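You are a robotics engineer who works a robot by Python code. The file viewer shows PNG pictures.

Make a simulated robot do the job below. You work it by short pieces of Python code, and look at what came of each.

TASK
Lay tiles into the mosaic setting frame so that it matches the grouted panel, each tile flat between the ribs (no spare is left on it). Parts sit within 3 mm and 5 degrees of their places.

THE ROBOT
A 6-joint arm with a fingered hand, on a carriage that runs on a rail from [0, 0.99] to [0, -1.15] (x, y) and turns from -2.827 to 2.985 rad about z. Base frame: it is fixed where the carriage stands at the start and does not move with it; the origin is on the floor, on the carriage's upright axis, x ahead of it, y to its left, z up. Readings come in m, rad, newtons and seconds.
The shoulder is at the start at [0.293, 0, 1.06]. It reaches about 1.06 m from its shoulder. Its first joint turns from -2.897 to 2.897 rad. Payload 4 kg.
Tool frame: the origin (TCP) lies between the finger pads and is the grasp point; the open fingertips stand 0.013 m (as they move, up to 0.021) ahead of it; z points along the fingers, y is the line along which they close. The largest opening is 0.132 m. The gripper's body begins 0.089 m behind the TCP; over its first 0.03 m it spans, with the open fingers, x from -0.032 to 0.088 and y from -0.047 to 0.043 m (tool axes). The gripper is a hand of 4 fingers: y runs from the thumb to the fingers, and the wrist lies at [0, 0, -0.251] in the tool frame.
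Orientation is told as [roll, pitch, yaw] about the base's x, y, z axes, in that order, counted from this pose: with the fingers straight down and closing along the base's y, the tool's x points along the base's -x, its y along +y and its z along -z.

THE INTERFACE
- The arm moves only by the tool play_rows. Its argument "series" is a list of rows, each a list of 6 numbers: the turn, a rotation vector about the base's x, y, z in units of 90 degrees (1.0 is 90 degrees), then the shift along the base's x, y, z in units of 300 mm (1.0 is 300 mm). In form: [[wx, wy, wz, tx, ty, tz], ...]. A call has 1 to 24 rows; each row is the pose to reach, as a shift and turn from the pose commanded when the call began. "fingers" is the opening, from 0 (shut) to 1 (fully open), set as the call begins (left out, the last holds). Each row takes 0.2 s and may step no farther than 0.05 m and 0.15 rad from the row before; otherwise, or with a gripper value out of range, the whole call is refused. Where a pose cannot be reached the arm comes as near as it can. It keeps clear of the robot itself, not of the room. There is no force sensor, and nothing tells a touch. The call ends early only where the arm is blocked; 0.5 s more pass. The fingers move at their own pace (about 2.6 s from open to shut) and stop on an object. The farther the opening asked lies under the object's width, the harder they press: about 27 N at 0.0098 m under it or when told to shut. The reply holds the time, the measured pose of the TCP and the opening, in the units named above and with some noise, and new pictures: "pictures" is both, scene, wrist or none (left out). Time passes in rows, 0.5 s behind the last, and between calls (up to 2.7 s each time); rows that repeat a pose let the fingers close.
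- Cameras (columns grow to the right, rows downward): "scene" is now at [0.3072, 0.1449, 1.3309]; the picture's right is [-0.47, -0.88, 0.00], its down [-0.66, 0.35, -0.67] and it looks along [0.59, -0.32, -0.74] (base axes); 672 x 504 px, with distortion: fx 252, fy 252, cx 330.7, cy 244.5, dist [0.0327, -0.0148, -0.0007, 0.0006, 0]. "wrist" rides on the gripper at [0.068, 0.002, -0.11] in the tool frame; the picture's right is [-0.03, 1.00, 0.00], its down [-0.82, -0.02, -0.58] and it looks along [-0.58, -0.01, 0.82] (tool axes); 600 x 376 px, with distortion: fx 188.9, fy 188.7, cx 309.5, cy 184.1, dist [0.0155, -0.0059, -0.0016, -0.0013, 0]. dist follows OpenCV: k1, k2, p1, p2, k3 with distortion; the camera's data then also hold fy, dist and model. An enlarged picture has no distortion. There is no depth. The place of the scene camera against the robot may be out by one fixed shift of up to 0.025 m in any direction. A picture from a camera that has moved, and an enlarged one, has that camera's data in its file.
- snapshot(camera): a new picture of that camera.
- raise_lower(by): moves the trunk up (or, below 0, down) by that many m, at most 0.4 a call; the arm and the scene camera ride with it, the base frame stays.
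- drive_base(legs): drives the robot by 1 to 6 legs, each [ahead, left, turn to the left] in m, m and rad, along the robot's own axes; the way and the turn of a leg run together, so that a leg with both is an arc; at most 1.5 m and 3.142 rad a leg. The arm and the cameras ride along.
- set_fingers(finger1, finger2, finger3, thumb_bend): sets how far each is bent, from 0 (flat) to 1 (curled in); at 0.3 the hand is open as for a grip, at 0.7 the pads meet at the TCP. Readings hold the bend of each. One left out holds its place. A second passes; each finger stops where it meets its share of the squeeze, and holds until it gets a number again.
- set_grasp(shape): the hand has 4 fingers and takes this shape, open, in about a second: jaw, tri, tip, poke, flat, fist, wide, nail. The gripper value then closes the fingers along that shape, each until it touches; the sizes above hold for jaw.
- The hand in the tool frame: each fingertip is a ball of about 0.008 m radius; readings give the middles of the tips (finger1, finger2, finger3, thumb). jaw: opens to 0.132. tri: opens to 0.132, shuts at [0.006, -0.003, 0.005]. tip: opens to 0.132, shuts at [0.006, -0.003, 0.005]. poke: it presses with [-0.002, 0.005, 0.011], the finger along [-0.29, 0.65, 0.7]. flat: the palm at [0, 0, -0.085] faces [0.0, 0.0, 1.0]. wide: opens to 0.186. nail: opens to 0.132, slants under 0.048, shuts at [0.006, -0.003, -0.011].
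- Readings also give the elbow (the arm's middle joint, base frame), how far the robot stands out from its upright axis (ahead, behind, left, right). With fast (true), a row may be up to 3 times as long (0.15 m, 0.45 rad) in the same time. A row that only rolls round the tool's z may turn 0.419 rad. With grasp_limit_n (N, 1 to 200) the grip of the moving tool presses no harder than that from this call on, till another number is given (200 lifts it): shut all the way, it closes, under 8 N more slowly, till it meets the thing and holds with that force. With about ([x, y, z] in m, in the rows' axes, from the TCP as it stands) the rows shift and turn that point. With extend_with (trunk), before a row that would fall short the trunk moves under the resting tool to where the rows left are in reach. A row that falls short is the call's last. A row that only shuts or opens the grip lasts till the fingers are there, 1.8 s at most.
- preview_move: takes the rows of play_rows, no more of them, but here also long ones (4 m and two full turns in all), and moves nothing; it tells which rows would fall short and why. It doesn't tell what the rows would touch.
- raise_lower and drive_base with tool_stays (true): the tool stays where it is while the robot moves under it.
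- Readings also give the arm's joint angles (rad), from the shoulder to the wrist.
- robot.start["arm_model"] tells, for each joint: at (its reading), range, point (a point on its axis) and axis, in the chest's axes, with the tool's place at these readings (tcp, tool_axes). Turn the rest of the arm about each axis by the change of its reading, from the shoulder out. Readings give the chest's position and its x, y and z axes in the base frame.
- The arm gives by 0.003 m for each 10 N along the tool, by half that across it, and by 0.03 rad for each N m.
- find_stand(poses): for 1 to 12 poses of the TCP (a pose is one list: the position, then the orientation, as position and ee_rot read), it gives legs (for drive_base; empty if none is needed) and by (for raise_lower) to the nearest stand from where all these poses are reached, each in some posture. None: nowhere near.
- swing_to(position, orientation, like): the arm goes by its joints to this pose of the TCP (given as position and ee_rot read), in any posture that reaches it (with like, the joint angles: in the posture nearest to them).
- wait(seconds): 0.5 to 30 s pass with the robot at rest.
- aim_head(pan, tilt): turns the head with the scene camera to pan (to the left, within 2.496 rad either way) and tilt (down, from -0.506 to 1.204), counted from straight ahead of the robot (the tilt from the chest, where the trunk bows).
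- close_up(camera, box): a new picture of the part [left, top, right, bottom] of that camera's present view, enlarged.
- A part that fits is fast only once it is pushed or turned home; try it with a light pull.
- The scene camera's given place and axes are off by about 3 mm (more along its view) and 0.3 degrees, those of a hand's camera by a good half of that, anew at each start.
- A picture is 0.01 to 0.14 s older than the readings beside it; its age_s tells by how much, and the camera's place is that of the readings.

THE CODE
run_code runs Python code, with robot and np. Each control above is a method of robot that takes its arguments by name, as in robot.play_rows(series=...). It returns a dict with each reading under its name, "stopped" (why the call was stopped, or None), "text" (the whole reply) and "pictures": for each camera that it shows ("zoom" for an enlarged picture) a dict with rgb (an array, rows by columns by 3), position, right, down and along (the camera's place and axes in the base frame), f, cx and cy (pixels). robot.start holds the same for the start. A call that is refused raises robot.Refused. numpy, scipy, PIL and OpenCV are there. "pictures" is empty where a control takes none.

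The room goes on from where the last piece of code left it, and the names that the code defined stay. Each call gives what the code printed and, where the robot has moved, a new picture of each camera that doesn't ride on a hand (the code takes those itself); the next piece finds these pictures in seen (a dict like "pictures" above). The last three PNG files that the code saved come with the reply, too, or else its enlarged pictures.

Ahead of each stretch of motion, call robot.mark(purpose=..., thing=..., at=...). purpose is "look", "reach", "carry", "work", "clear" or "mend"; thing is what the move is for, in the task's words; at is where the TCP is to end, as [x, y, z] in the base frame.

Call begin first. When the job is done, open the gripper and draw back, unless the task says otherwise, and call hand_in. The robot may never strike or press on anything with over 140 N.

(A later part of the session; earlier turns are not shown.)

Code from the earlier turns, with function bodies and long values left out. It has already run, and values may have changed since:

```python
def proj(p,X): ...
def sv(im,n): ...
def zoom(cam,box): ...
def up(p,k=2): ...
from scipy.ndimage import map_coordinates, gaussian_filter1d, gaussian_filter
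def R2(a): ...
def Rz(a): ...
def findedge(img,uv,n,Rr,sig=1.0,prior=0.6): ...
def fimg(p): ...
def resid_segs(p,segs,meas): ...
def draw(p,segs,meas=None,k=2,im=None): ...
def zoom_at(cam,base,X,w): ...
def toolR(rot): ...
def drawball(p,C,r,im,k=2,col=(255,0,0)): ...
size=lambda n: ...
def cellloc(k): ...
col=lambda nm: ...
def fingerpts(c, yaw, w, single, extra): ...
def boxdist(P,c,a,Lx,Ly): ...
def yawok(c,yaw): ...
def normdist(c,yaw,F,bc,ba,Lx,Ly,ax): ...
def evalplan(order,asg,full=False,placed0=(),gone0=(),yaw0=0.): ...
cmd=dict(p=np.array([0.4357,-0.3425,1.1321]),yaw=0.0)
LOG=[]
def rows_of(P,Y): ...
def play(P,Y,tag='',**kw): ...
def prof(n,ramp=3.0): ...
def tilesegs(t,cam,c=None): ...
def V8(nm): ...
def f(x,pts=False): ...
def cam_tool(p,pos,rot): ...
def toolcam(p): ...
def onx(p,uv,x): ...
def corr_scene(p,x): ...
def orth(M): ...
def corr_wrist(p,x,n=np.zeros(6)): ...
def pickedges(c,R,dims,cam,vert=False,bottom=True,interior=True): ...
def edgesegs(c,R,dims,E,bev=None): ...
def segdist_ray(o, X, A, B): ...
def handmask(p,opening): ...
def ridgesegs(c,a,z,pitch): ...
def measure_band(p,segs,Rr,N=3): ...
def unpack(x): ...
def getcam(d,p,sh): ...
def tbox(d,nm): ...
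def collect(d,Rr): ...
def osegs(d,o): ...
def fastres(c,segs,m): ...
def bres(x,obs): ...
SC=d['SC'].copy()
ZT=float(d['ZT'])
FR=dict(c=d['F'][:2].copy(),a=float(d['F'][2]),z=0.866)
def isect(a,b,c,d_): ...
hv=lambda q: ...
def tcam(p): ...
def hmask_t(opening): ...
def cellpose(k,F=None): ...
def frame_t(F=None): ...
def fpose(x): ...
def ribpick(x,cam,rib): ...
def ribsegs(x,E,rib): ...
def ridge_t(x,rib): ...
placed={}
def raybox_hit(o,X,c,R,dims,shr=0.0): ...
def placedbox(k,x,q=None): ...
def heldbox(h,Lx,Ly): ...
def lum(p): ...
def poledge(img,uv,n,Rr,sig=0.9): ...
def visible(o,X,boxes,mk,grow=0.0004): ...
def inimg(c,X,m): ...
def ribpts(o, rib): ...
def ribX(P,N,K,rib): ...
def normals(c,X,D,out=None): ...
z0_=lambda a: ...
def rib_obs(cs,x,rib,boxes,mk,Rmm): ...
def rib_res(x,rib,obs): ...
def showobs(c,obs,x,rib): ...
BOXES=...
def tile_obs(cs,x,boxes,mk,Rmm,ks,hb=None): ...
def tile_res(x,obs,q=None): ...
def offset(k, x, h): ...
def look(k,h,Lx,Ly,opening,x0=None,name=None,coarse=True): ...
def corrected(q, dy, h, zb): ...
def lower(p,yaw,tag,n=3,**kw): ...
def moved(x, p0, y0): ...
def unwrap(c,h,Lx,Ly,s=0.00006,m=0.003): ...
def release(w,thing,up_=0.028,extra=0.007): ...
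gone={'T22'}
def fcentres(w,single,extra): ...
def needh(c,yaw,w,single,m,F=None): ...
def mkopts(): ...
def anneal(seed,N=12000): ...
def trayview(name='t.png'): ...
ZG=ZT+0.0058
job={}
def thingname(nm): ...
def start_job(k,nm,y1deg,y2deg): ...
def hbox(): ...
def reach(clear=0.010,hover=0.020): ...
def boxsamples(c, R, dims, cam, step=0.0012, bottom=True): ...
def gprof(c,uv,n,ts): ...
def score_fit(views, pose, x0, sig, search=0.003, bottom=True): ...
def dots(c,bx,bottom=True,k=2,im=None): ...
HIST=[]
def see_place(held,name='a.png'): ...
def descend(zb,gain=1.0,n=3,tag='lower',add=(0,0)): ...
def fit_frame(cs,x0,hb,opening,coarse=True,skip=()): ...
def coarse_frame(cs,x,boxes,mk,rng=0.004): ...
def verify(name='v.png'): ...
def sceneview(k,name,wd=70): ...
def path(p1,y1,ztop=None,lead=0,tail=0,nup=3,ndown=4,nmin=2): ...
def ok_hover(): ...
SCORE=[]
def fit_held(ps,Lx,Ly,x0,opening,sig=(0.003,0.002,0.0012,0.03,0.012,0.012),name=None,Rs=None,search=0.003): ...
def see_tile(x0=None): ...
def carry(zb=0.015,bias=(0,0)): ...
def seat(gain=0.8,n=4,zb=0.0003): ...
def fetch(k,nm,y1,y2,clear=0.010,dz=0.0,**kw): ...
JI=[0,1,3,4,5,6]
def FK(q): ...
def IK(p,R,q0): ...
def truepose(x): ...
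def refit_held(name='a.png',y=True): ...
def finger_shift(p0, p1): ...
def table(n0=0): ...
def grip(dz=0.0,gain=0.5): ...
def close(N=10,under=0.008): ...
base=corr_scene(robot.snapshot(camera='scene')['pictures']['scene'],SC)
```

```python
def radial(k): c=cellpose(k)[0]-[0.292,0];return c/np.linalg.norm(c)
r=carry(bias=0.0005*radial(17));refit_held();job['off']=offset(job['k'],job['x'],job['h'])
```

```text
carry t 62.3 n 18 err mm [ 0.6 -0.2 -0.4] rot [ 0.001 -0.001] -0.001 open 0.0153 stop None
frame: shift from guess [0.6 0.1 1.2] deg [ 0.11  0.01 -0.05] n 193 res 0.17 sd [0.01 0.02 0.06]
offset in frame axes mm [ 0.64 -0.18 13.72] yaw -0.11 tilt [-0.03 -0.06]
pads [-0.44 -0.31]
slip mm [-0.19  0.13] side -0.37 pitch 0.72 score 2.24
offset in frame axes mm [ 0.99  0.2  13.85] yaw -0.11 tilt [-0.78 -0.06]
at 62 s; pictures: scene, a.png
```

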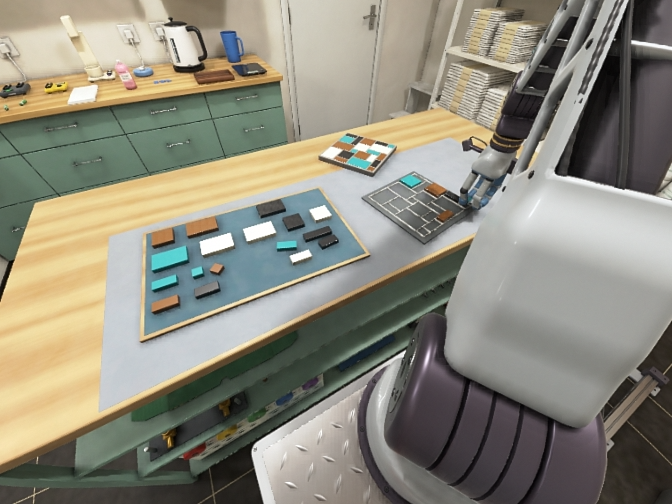

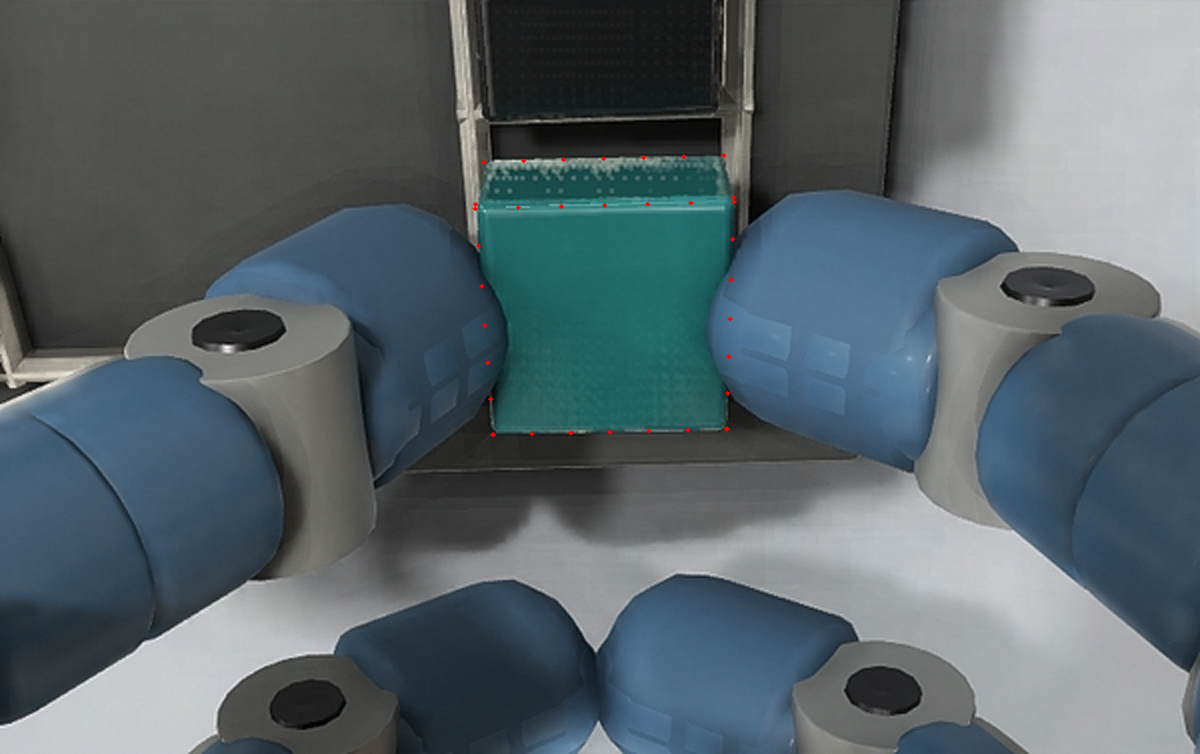

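```python
MEAN=np.array([-0.0006,0.0001,-0.0005])
def descend(zb,alpha=0.4,n=3,tag='lower',dead=0.00025):
    q,dy,tilt=job['off'];pt,Rt=truepose(job['x']);e=pt-cmd['p'];a=np.arctan2(cmd['p'][1],cmd['p'][0]-0.292);m=Rz(a)@MEAN
    fade=Rz(-FR['a'])@((e-m)*[1-alpha,1-alpha,0.85]);qe=q-fade
    ey=(np.arctan2(Rt[1,0],Rt[0,0])-cmd['yaw']+np.pi)%(2*np.pi)-np.pi;dye=dy-0.5*ey
    if abs(dye)<0.004: dye=0
    if np.linalg.norm(qe[:2])<dead: qe[:2]=0
    p,yaw=corrected(qe,dye,job['h'],zb);print('step mm',((p-cmd['p'])*1000).round(2),np.degrees(yaw-cmd['yaw']).round(2))
    return lower(p,yaw,tag,n=n)
def seat(alpha=0.4,n=4,zb=0.0003):
    r=descend(zb,alpha,n=n,tag='seat');see_place(False);q,dy,_=job['off']
    if abs(q[:2]).max()<0.0012 and q[2]<zb+0.0018:
        release(job['w'],job['thing']);verify();return True
    print('NOT released');return False
def release(w,thing,up_=0.028,extra=0.007):
    p0=cmd['p'].copy();P=np.array([p0+[0,0,u*up_] for u in(0,0.2,0.7,1)])
    robot.mark(purpose='clear',thing=thing,at=[float(v) for v in P[-1]])
    return play(P,[cmd['yaw']]*4,'release',fingers=(w+extra)/0.132)
seat()
```

```text
step mm [ -0.58  -0.47 -14.23] 0.0
seat t 63.3 n 4 err mm [ 0.8 -1.4  0.4] rot [ 0.001 -0.001] -0.001 open 0.0153 stop None
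frame: shift from guess [-0.1  0.3 -1.4] deg [-0.01 -0.04 -0.01] n 161 res 0.15 sd [0.01 0.02 0.07]
offset in frame axes mm [0.23 0.16 1.06] yaw -0.1 tilt [-0.78 -0.02]
release t 65.4 n 4 err mm [ 1.4 -0.4 -1.5] rot [ 0.001 -0.001] -0.001 open 0.0271 stop None
frame: shift from guess [-0.5  0.2  2.5] deg [ 0.   -0.01 -0.05] n 213 res 0.13 sd [0.01 0.02 0.05]
cell 17 tile at mm [-0.15 -0.02] deg -0.14 score 2.09
at 65 s; pictures: scene, a.png, v.png, s.png
```

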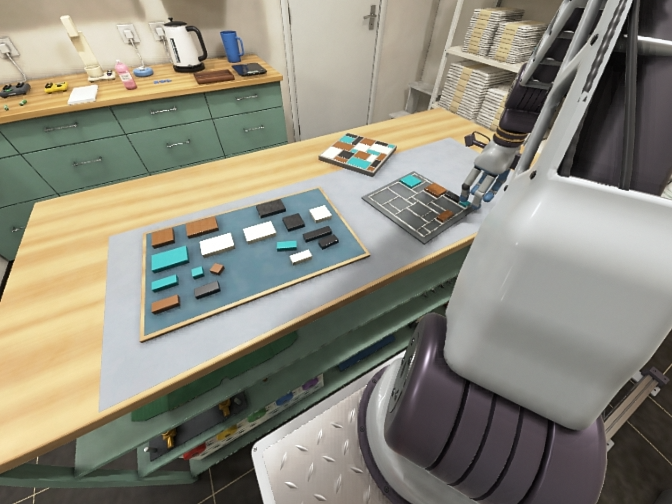

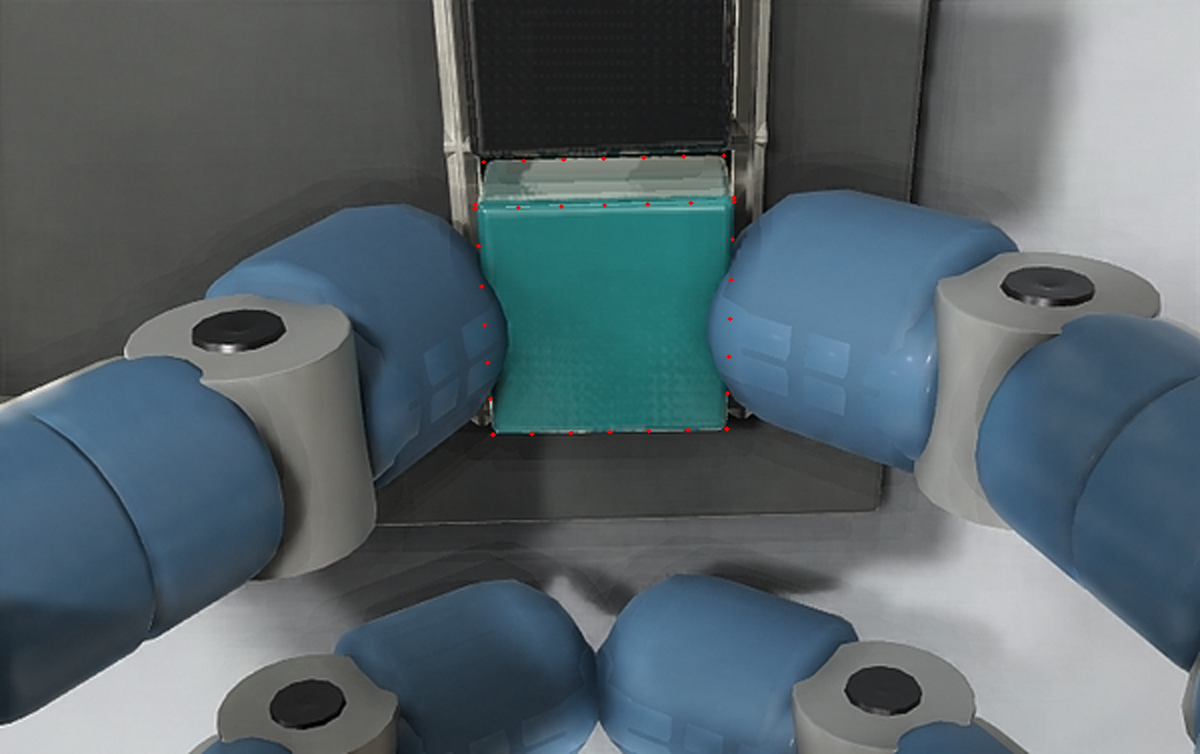

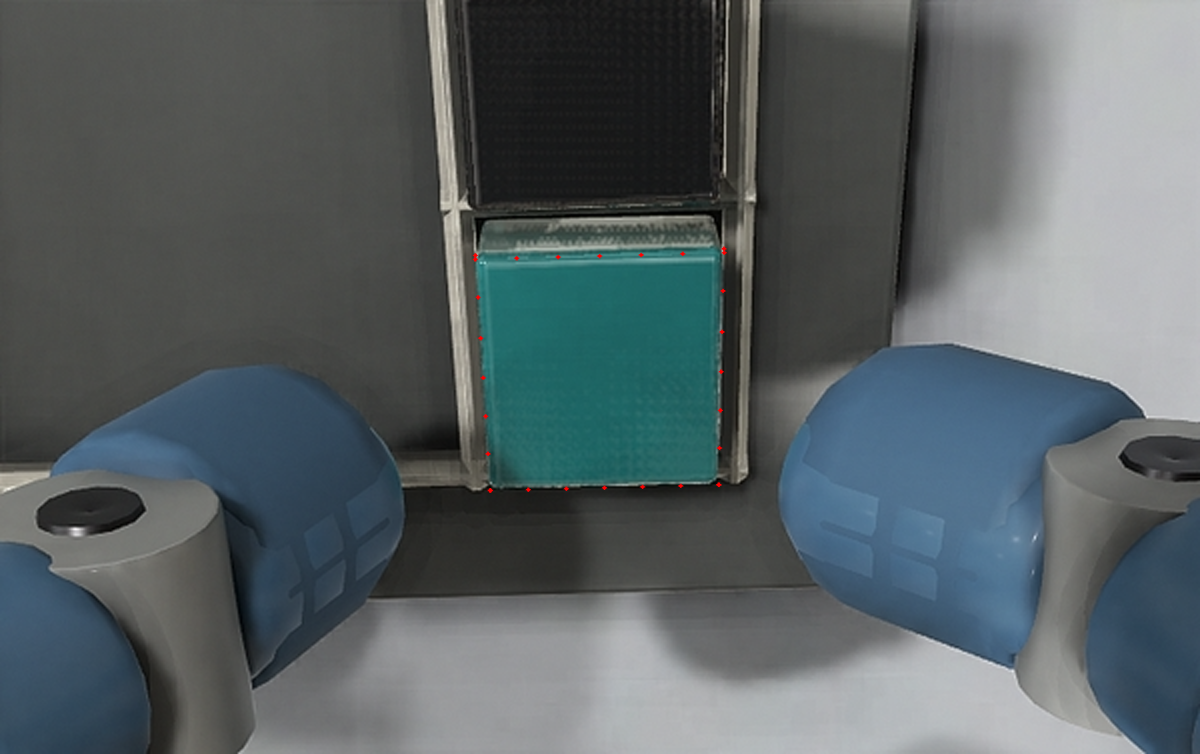

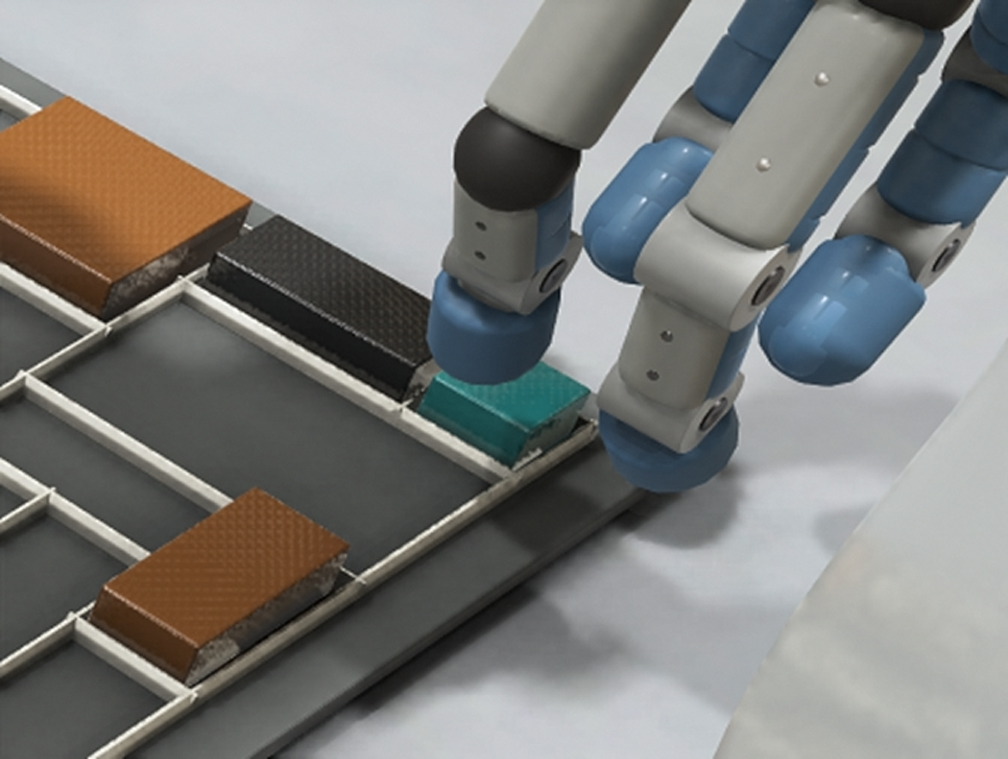

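```python
def fetch(k,nm,y1,y2,clear=0.010,dz=0.0,N=10,zb=0.015):
    start_job(k,nm,y1,y2);reach(clear)
    if not ok_hover(): print('STOP at hover');return False
    grip(dz);close(N);h=job['h']
    if (abs(job['opr']-job['w']+0.003)>0.004 and not job['single']) or SCORE[-1]<1.5 or abs(h[2]-job['hpre'][2])>0.003: print('STOP after close');return False
    carry(zb,bias=0.0005*radial(k));refit_held();job['off']=offset(job['k'],job['x'],job['h']);return True
fetch(4,'K12c',-176,-81,dz=-0.001)
```

```text
reach t 68.1 n 12 err mm [ 2.5 -0.   0.2] rot [ 0.005 -0.002] 0.0 open 0.055 stop None
held mm [-18.05   0.11 -26.4 ] deg [-0.13  0.    0.03] score 1.99
down t 69.0 n 3 err mm [ 2.1 -0.5 -0.9] rot [ 0.003 -0.002] 0.002 open 0.055 stop None
held mm [-19.36   1.98  -5.69] deg [ 0.08 -0.   -0.  ] score 2.14
close t 70.3 n 1 err mm [ 2.1 -0.6 -0.5] rot [ 0.003 -0.002] 0.002 open 0.0364 stop None
[[0.0173, 0.0289, 0.0044], [-0.0177, 0.0148, 0.0018], [-0.0184, -0.0151, 0.0024], [0.0179, -0.0281, 0.0055]]
held mm [-18.83   1.64  -4.72] deg [ 0.21  0.02 -0.09] score 2.17
carry t 74.4 n 18 err mm [ 1.9  1.2 -0.6] rot [-0.002 -0.004] -0.002 open 0.0377 stop None
frame: shift from guess [-0.2 -0.6  1.9] deg [ 0.12  0.06 -0.05] n 137 res 0.12 sd [0.01 0.02 0.08]
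offset in frame axes mm [ 0.71 -0.81 12.95] yaw -0.12 tilt [0.04 0.04]
pads [-0.53  0.22]
slip mm [-0.31  0.1 ] side -0.16 pitch 0.42 score 2.13
offset in frame axes mm [ 0.56 -0.39 13.04] yaw -0.12 tilt [ 0.04 -0.47]
at 74 s; pictures: scene, h.png, b.png, a.png
```

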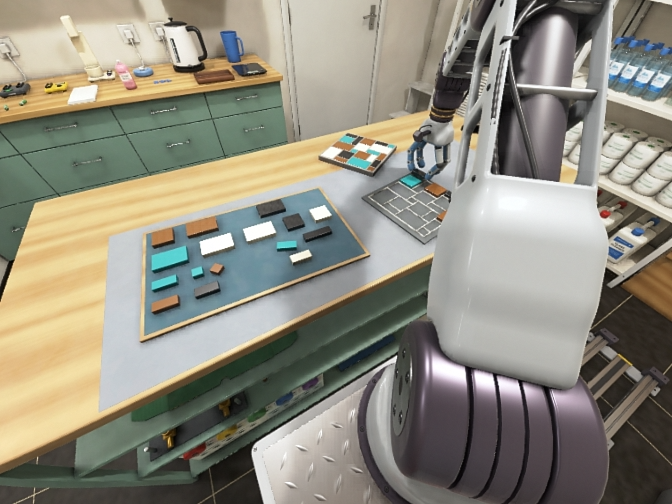

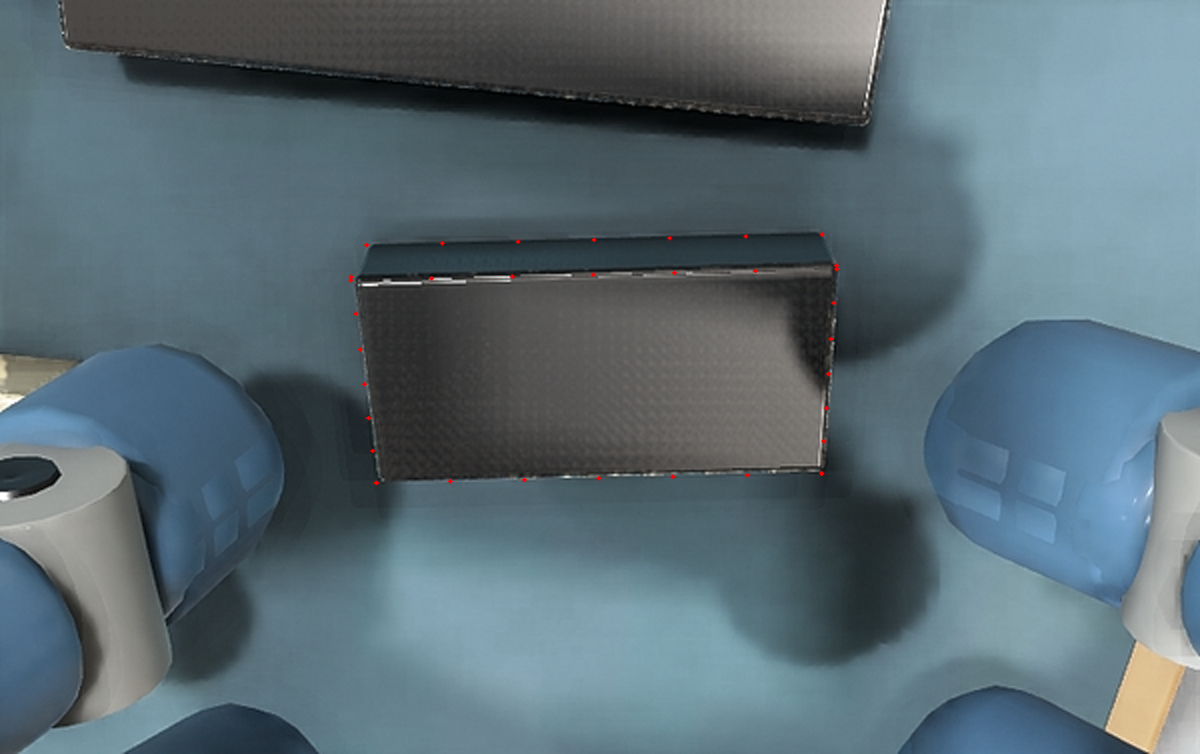

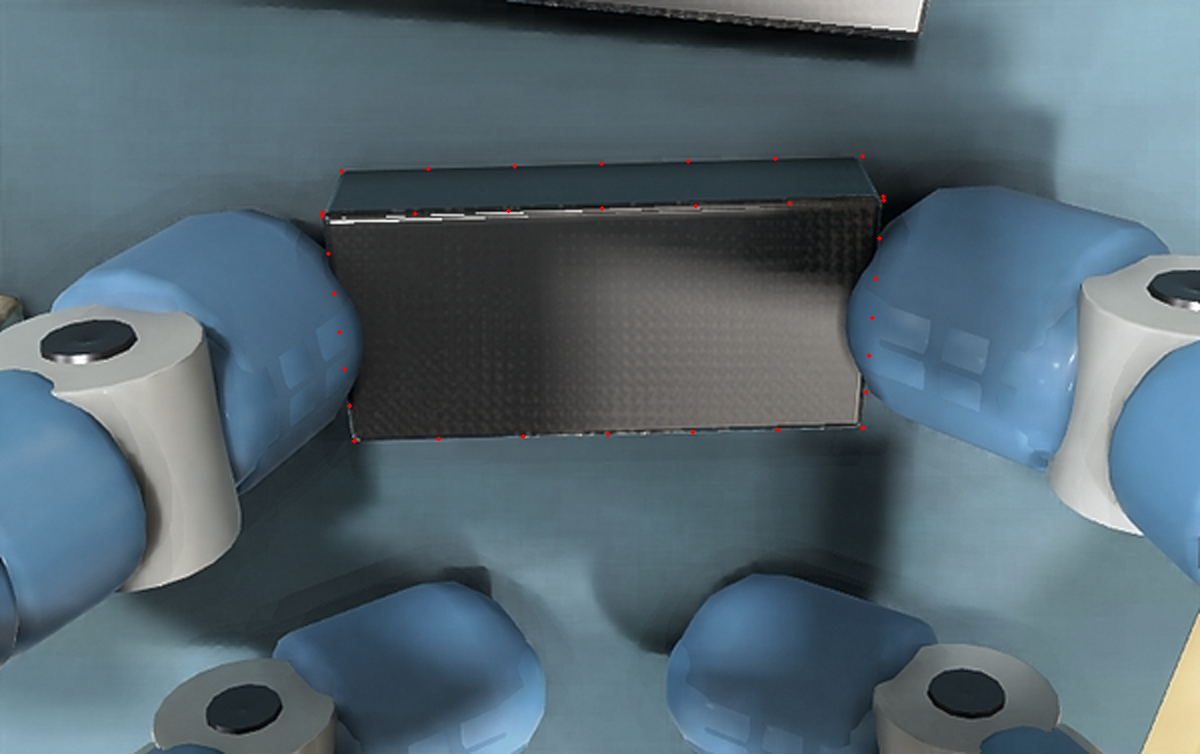

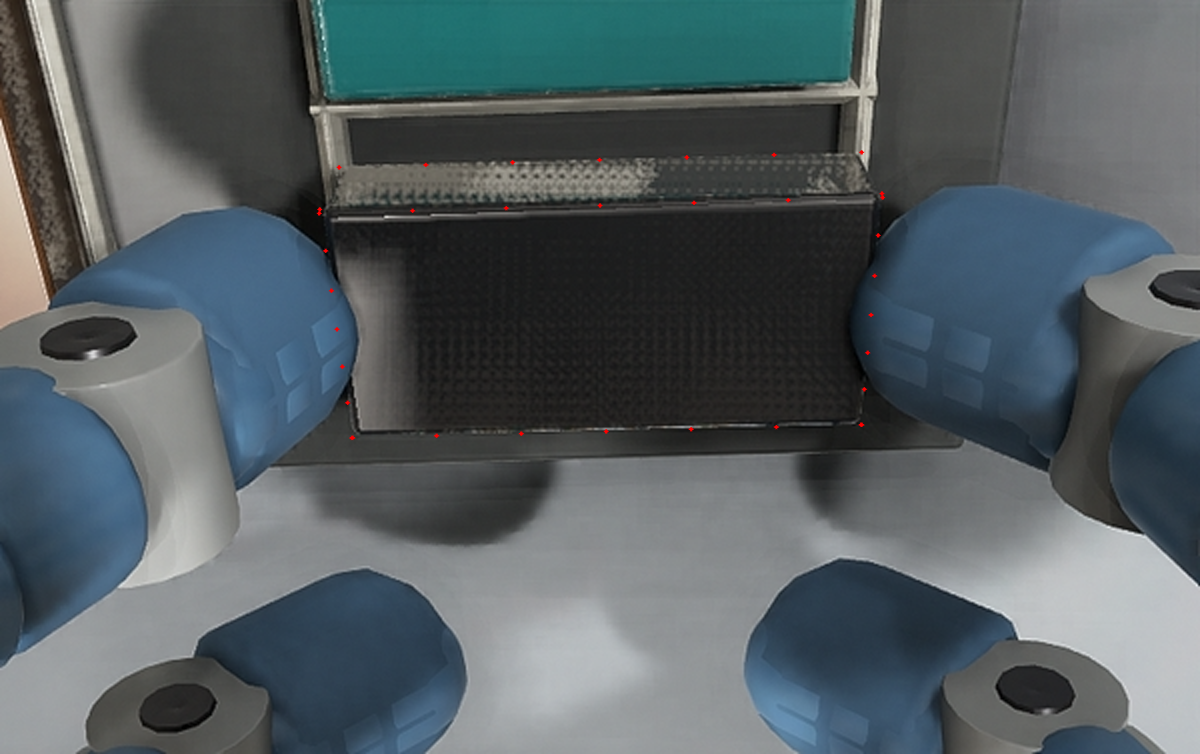

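```python
hz=zoom('wrist',hbox());job['h']=fit_held([hz],job['l'],job['w'],job['h']+[0.0003,0,-0.0008,0,0,-0.007],job['op'],sig=(0.0003,0.0003,0.0006,0.005,0.004,0.01),search=0.0006,name='b.png')
job['off']=offset(job['k'],job['x'],job['h']);seat()
```

```text
held mm [-18.97   1.45  -5.08] deg [0.23 0.05 0.39] score 2.08
offset in frame axes mm [ 0.52 -0.56 12.58] yaw -0.1 tilt [ 0.01 -0.44]
step mm [  0.     0.   -13.62] 0.0
seat t 75.7 n 4 err mm [ 1.6 -0.3 -1.1] rot [-0.001 -0.004] -0.002 open 0.0393 stop None
frame: shift from guess [-0.2  0.  -0.3] deg [ 0.01 -0.09 -0.02] n 105 res 0.24 sd [0.01 0.03 0.08]
offset in frame axes mm [ 0.44 -0.73 -0.63] yaw -0.12 tilt [-0.08 -0.46]
release t 77.7 n 4 err mm [2.2 0.3 2.1] rot [-0.001 -0.004] -0.002 open 0.0522 stop None
frame: shift from guess [ 0.5 -0.1 -0.1] deg [0.02 0.07 0.16] n 147 res 0.16 sd [0.01 0.02 0.09]
cell 4 tile at mm [ 1.04 -0.67] deg -0.45 score 2.1
at 78 s; pictures: scene, a.png, v.png, s.png
```

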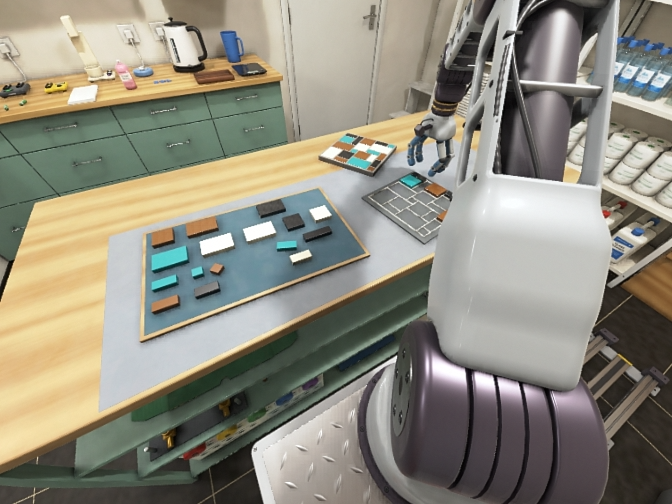

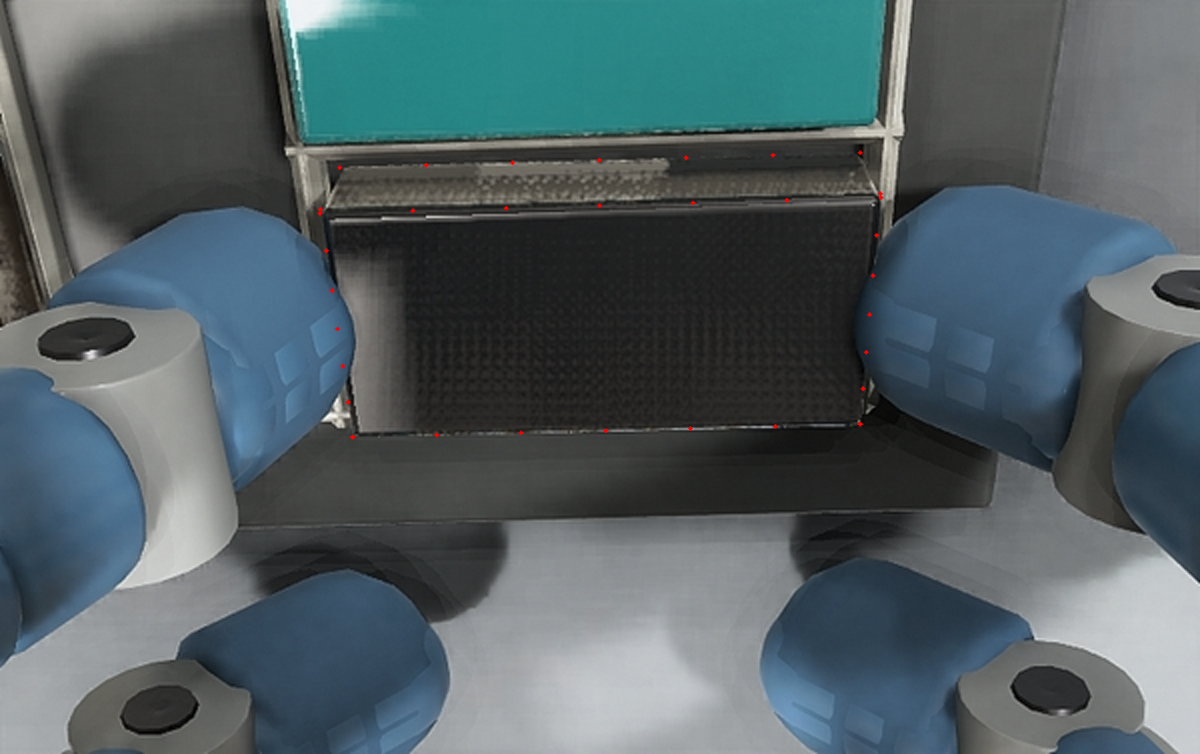

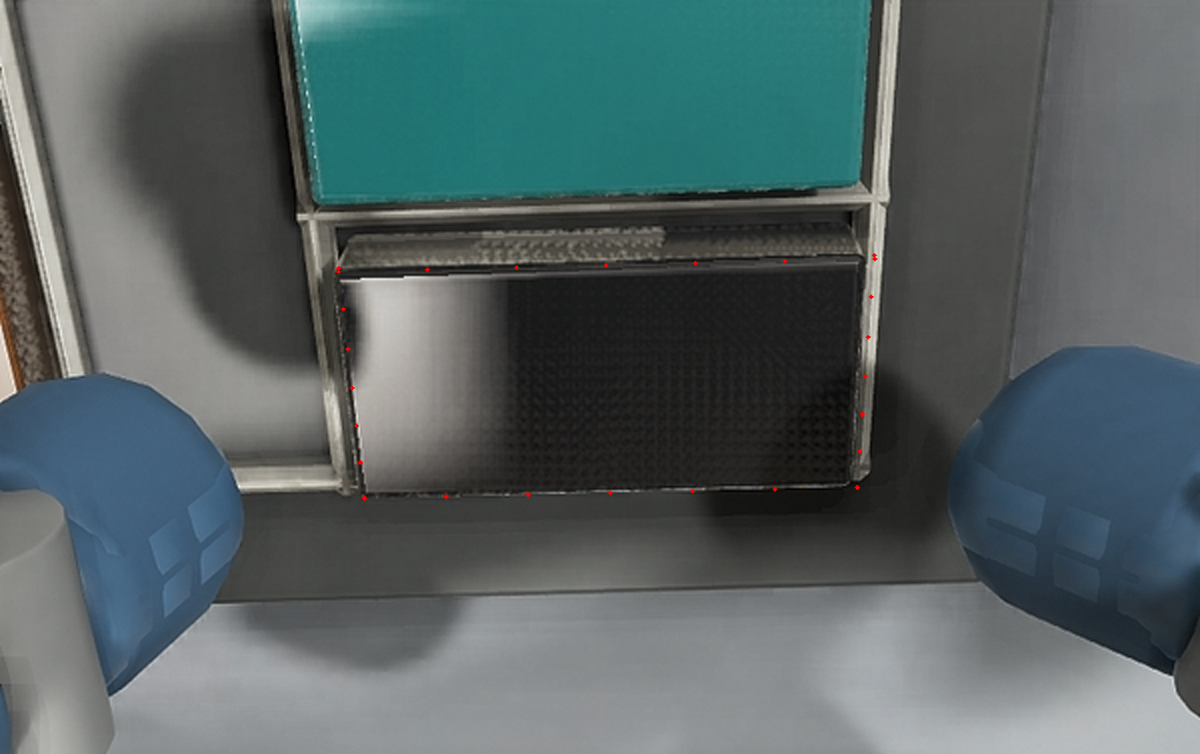

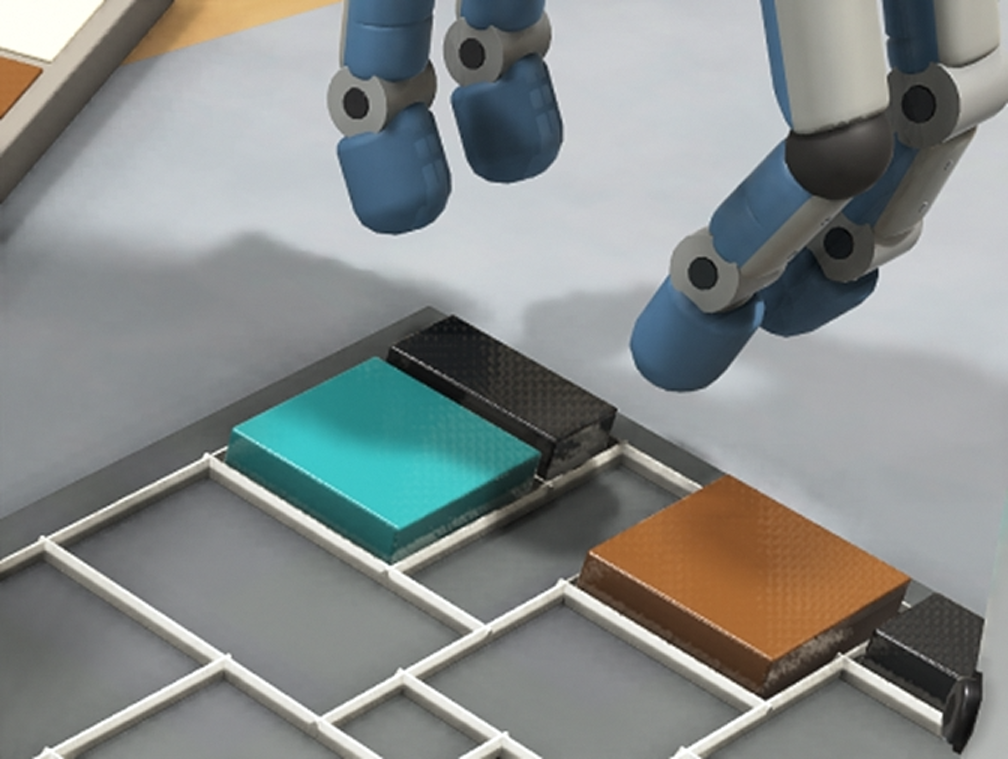

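```python
placed[4]=np.array([0.0005,-0.0006,-0.004]);VIEWS=[]
_verify=verify
def verify(name='v.png'):
    k=job['k'];op=job['w']+0.007;placed[k]=np.zeros(3);cs=[tcam(zoom('wrist',b_)) for b_ in BOXES]
    x,ro,to=fit_frame(cs,moved(job['x'],*job['pose']),[],op,True);mk=hmask_t(op);job.update(x=x,pose=(cmd['p'].copy(),cmd['yaw']))
    HIST.append((k,'up',cmd['p'].copy(),cmd['yaw'],x.copy(),LOG[-1][3]['joint angles']))
    bx=placedbox(k,x);hz=tcam(zoom_at('wrist',tcam(robot.snapshot(camera='wrist')['pictures']['wrist']),bx[0],140 if max(bx[2])<0.06 else 180))
    oth=[placedbox(m,x) for m in placed if m!=k]
    q,s=score_fit([(hz,lambda X:visible(hz['position'],X,oth,mk))],lambda v:placedbox(k,x,v),np.zeros(3),(0.0003,0.0003,0.004),0.0008,bottom=False)
    placed[k]=q;gone.add(job['nm']);print('cell',k,'tile at mm',(q[:2]*1000).round(2),'deg',np.degrees(q[2]).round(2),'score',round(s,2))
    VIEWS.append((cs,x.copy(),op,set(placed)))
    sv(dots(hz,placedbox(k,x),False),name);sceneview(k,'s.png')
def refit_held(name='a.png'):
    hz=tcam(zoom('wrist',hbox()));h=job['h'].copy();mk=hmask_t(job['op']);Lx,Ly=job['l'],job['w']
    def pose(v): hh=h.copy();hh[[0,2,5]]=v;return heldbox(hh,Lx,Ly)
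    vis=lambda X:mk(X,None)&(np.abs(X[:,1]-h[1])<Ly/2-0.0012)
    v,s=score_fit([(hz,vis)],pose,h[[0,2,5]],(0.00006,0.001,0.002) if not job['single'] else (0.00006,0.001,0.01),0.001)
    dy=finger_shift(job['z1'],hz)-job.get('fy',0);job['fy']=job.get('fy',0)+dy
    print('slip mm',((v-h[[0,2,5]])[:2]*1000).round(2),'side',round(dy*1000,2),'pitch',np.degrees(v[2]).round(2),'score',round(s,2));h[[0,2,5]]=v;h[1]+=dy;job['h']=h
    sv(dots(hz,heldbox(h,Lx,Ly)),name)
fetch(6,'Br12a',-93,-171,dz=-0.0003)
```

```text
reach t 82.1 n 20 err mm [ 1.  -0.1  1. ] rot [0.005 0.   ] 0.0 open 0.031 stop None
held mm [ -1.73  -0.05 -25.94] deg [ 0.01 -0.    0.01] score 2.48
down t 83.0 n 3 err mm [-0.1  0.3  0.5] rot [0.007 0.001] 0.0 open 0.031 stop None
held mm [-0.62  2.85 -6.32] deg [-0.01 -0.    0.01] score 2.45
close t 84.1 n 1 err mm [-0.1  0.2  0.5] rot [0.005 0.001] 0.0 open 0.0178 stop None
[[0.0179, 0.0173, 0.005], [-0.0179, 0.0161, 0.0052], [-0.0185, -0.0169, 0.0048], [0.0181, -0.0148, 0.0047]]
held mm [-0.92  0.99 -5.58] deg [-1.8   0.06 -0.04] score 2.51
carry t 88.2 n 19 err mm [ 0.8 -0.4  0.3] rot [0.001 0.003] -0.001 open 0.0185 stop None
frame: shift from guess [-0.5  0.8  1.1] deg [ 0.17  0.05 -0.23] n 256 res 0.12 sd [0.01 0.01 0.02]
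offset in frame axes mm [ 0.07  0.34 14.11] yaw -0.17 tilt [-0.19  0.01]
pads [ 0.79 -0.96  1.61 -0.45]
slip mm [-0.    0.34] side 0.0 pitch -0.03 score 1.96
offset in frame axes mm [ 0.07  0.34 14.46] yaw -0.17 tilt [-0.19  0.01]
at 88 s; pictures: scene, h.png, b.png, a.png
```

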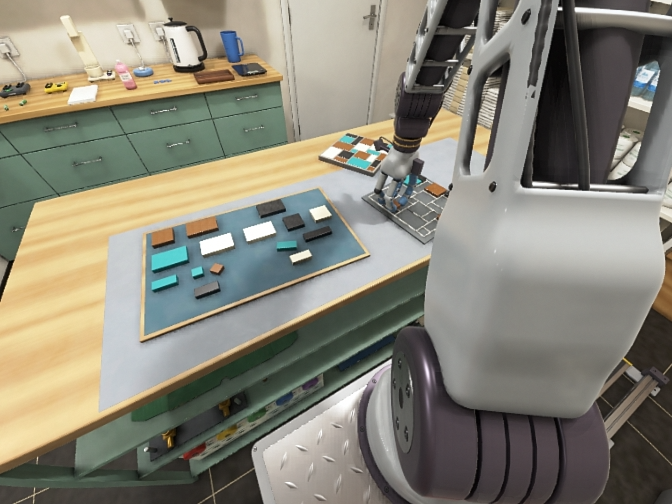

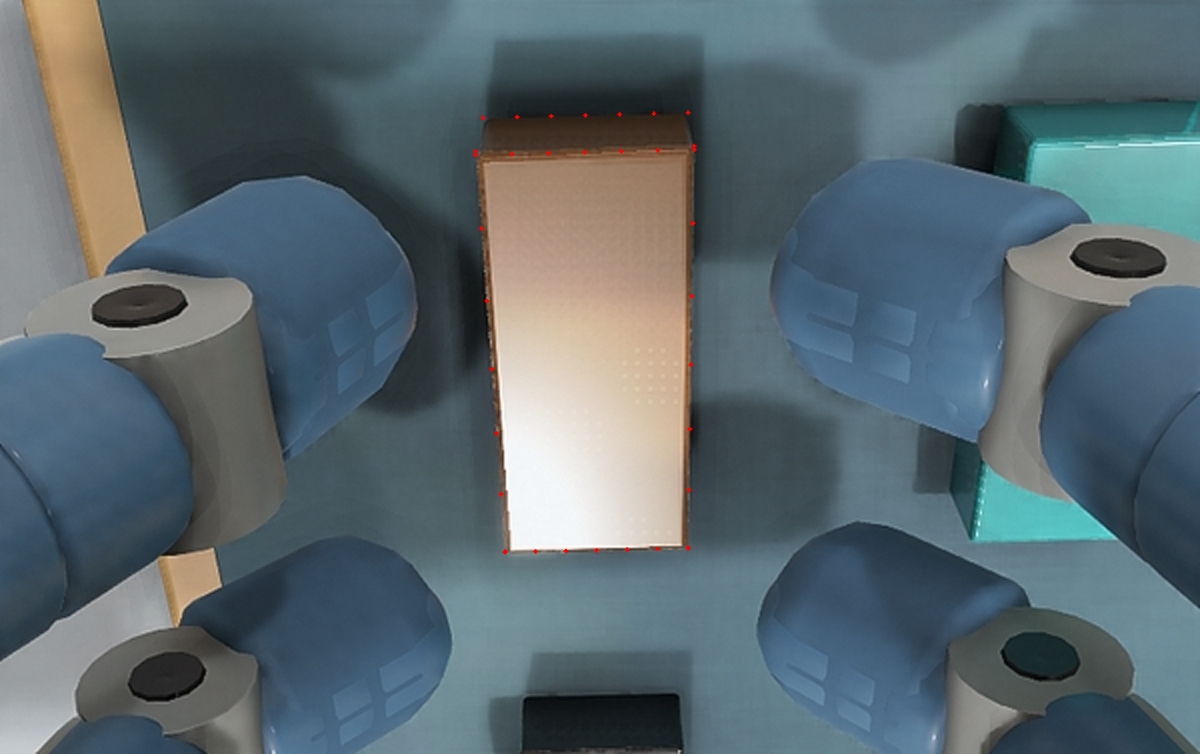

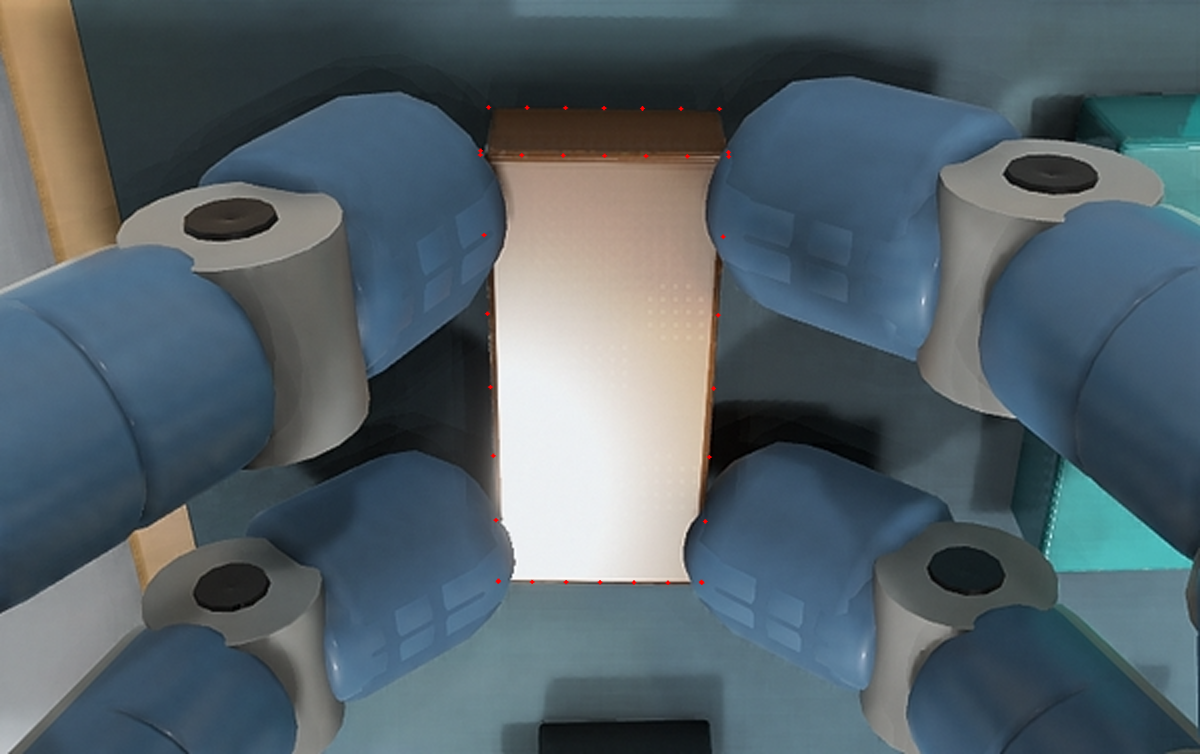

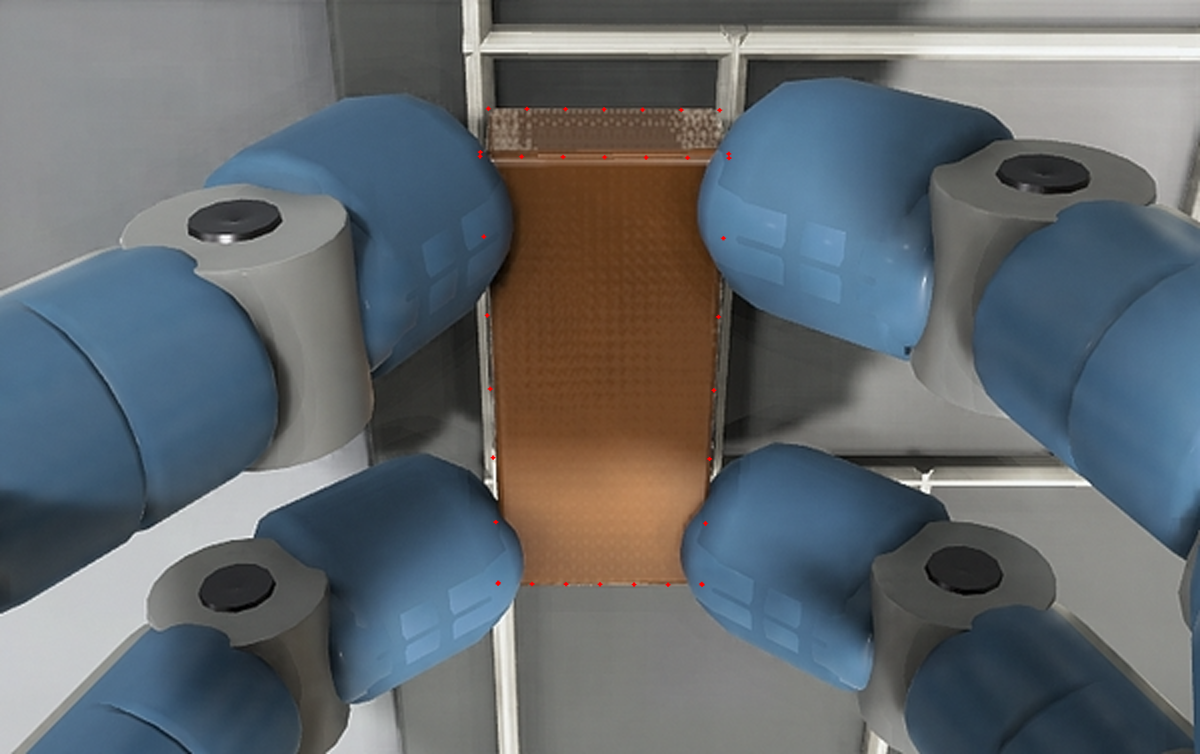

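```python
def descend(zb,alpha=0.4,n=3,tag='lower',keep=0.00055):
    q,dy,tilt=job['off'];pt,Rt=truepose(job['x']);e=pt-cmd['p'];a=np.arctan2(cmd['p'][1],cmd['p'][0]-0.292);m=Rz(a)@MEAN
    fade=Rz(-FR['a'])@((e-m)*[1-alpha,1-alpha,0.85]);qe=q-fade
    ey=(np.arctan2(Rt[1,0],Rt[0,0])-cmd['yaw']+np.pi)%(2*np.pi)-np.pi;dye=dy-0.5*ey
    if abs(dy)<0.007: dye=0
    if np.abs(q[:2]).max()<keep or np.linalg.norm(qe[:2])<0.00025: qe[:2]=0
    p,yaw=corrected(qe,dye,job['h'],zb);print('step mm',((p-cmd['p'])*1000).round(2),np.degrees(yaw-cmd['yaw']).round(2))
    return lower(p,yaw,tag,n=n)
seat()
```

```text
step mm [  0.     0.   -14.49] 0.0
seat t 89.3 n 4 err mm [0.3 0.5 1.2] rot [0.001 0.003] -0.001 open 0.0185 stop None
frame: shift from guess [-0.7  0.4 -1. ] deg [-0.01 -0.04  0.01] n 245 res 0.15 sd [0.01 0.01 0.02]
offset in frame axes mm [-0.61  0.76  0.92] yaw -0.16 tilt [-0.19  0.05]
release t 91.3 n 4 err mm [ 0.2  0.1 -1.6] rot [0.002 0.005] -0.001 open 0.0282 stop None
frame: shift from guess [ 0.2 -0.3  1.2] deg [-0.01 -0.04 -0.07] n 285 res 0.12 sd [0.01 0.01 0.03]
cell 6 tile at mm [-0.44  0.29] deg -0.06 score 1.82
at 91 s; pictures: scene, a.png, v.png, s.png
```

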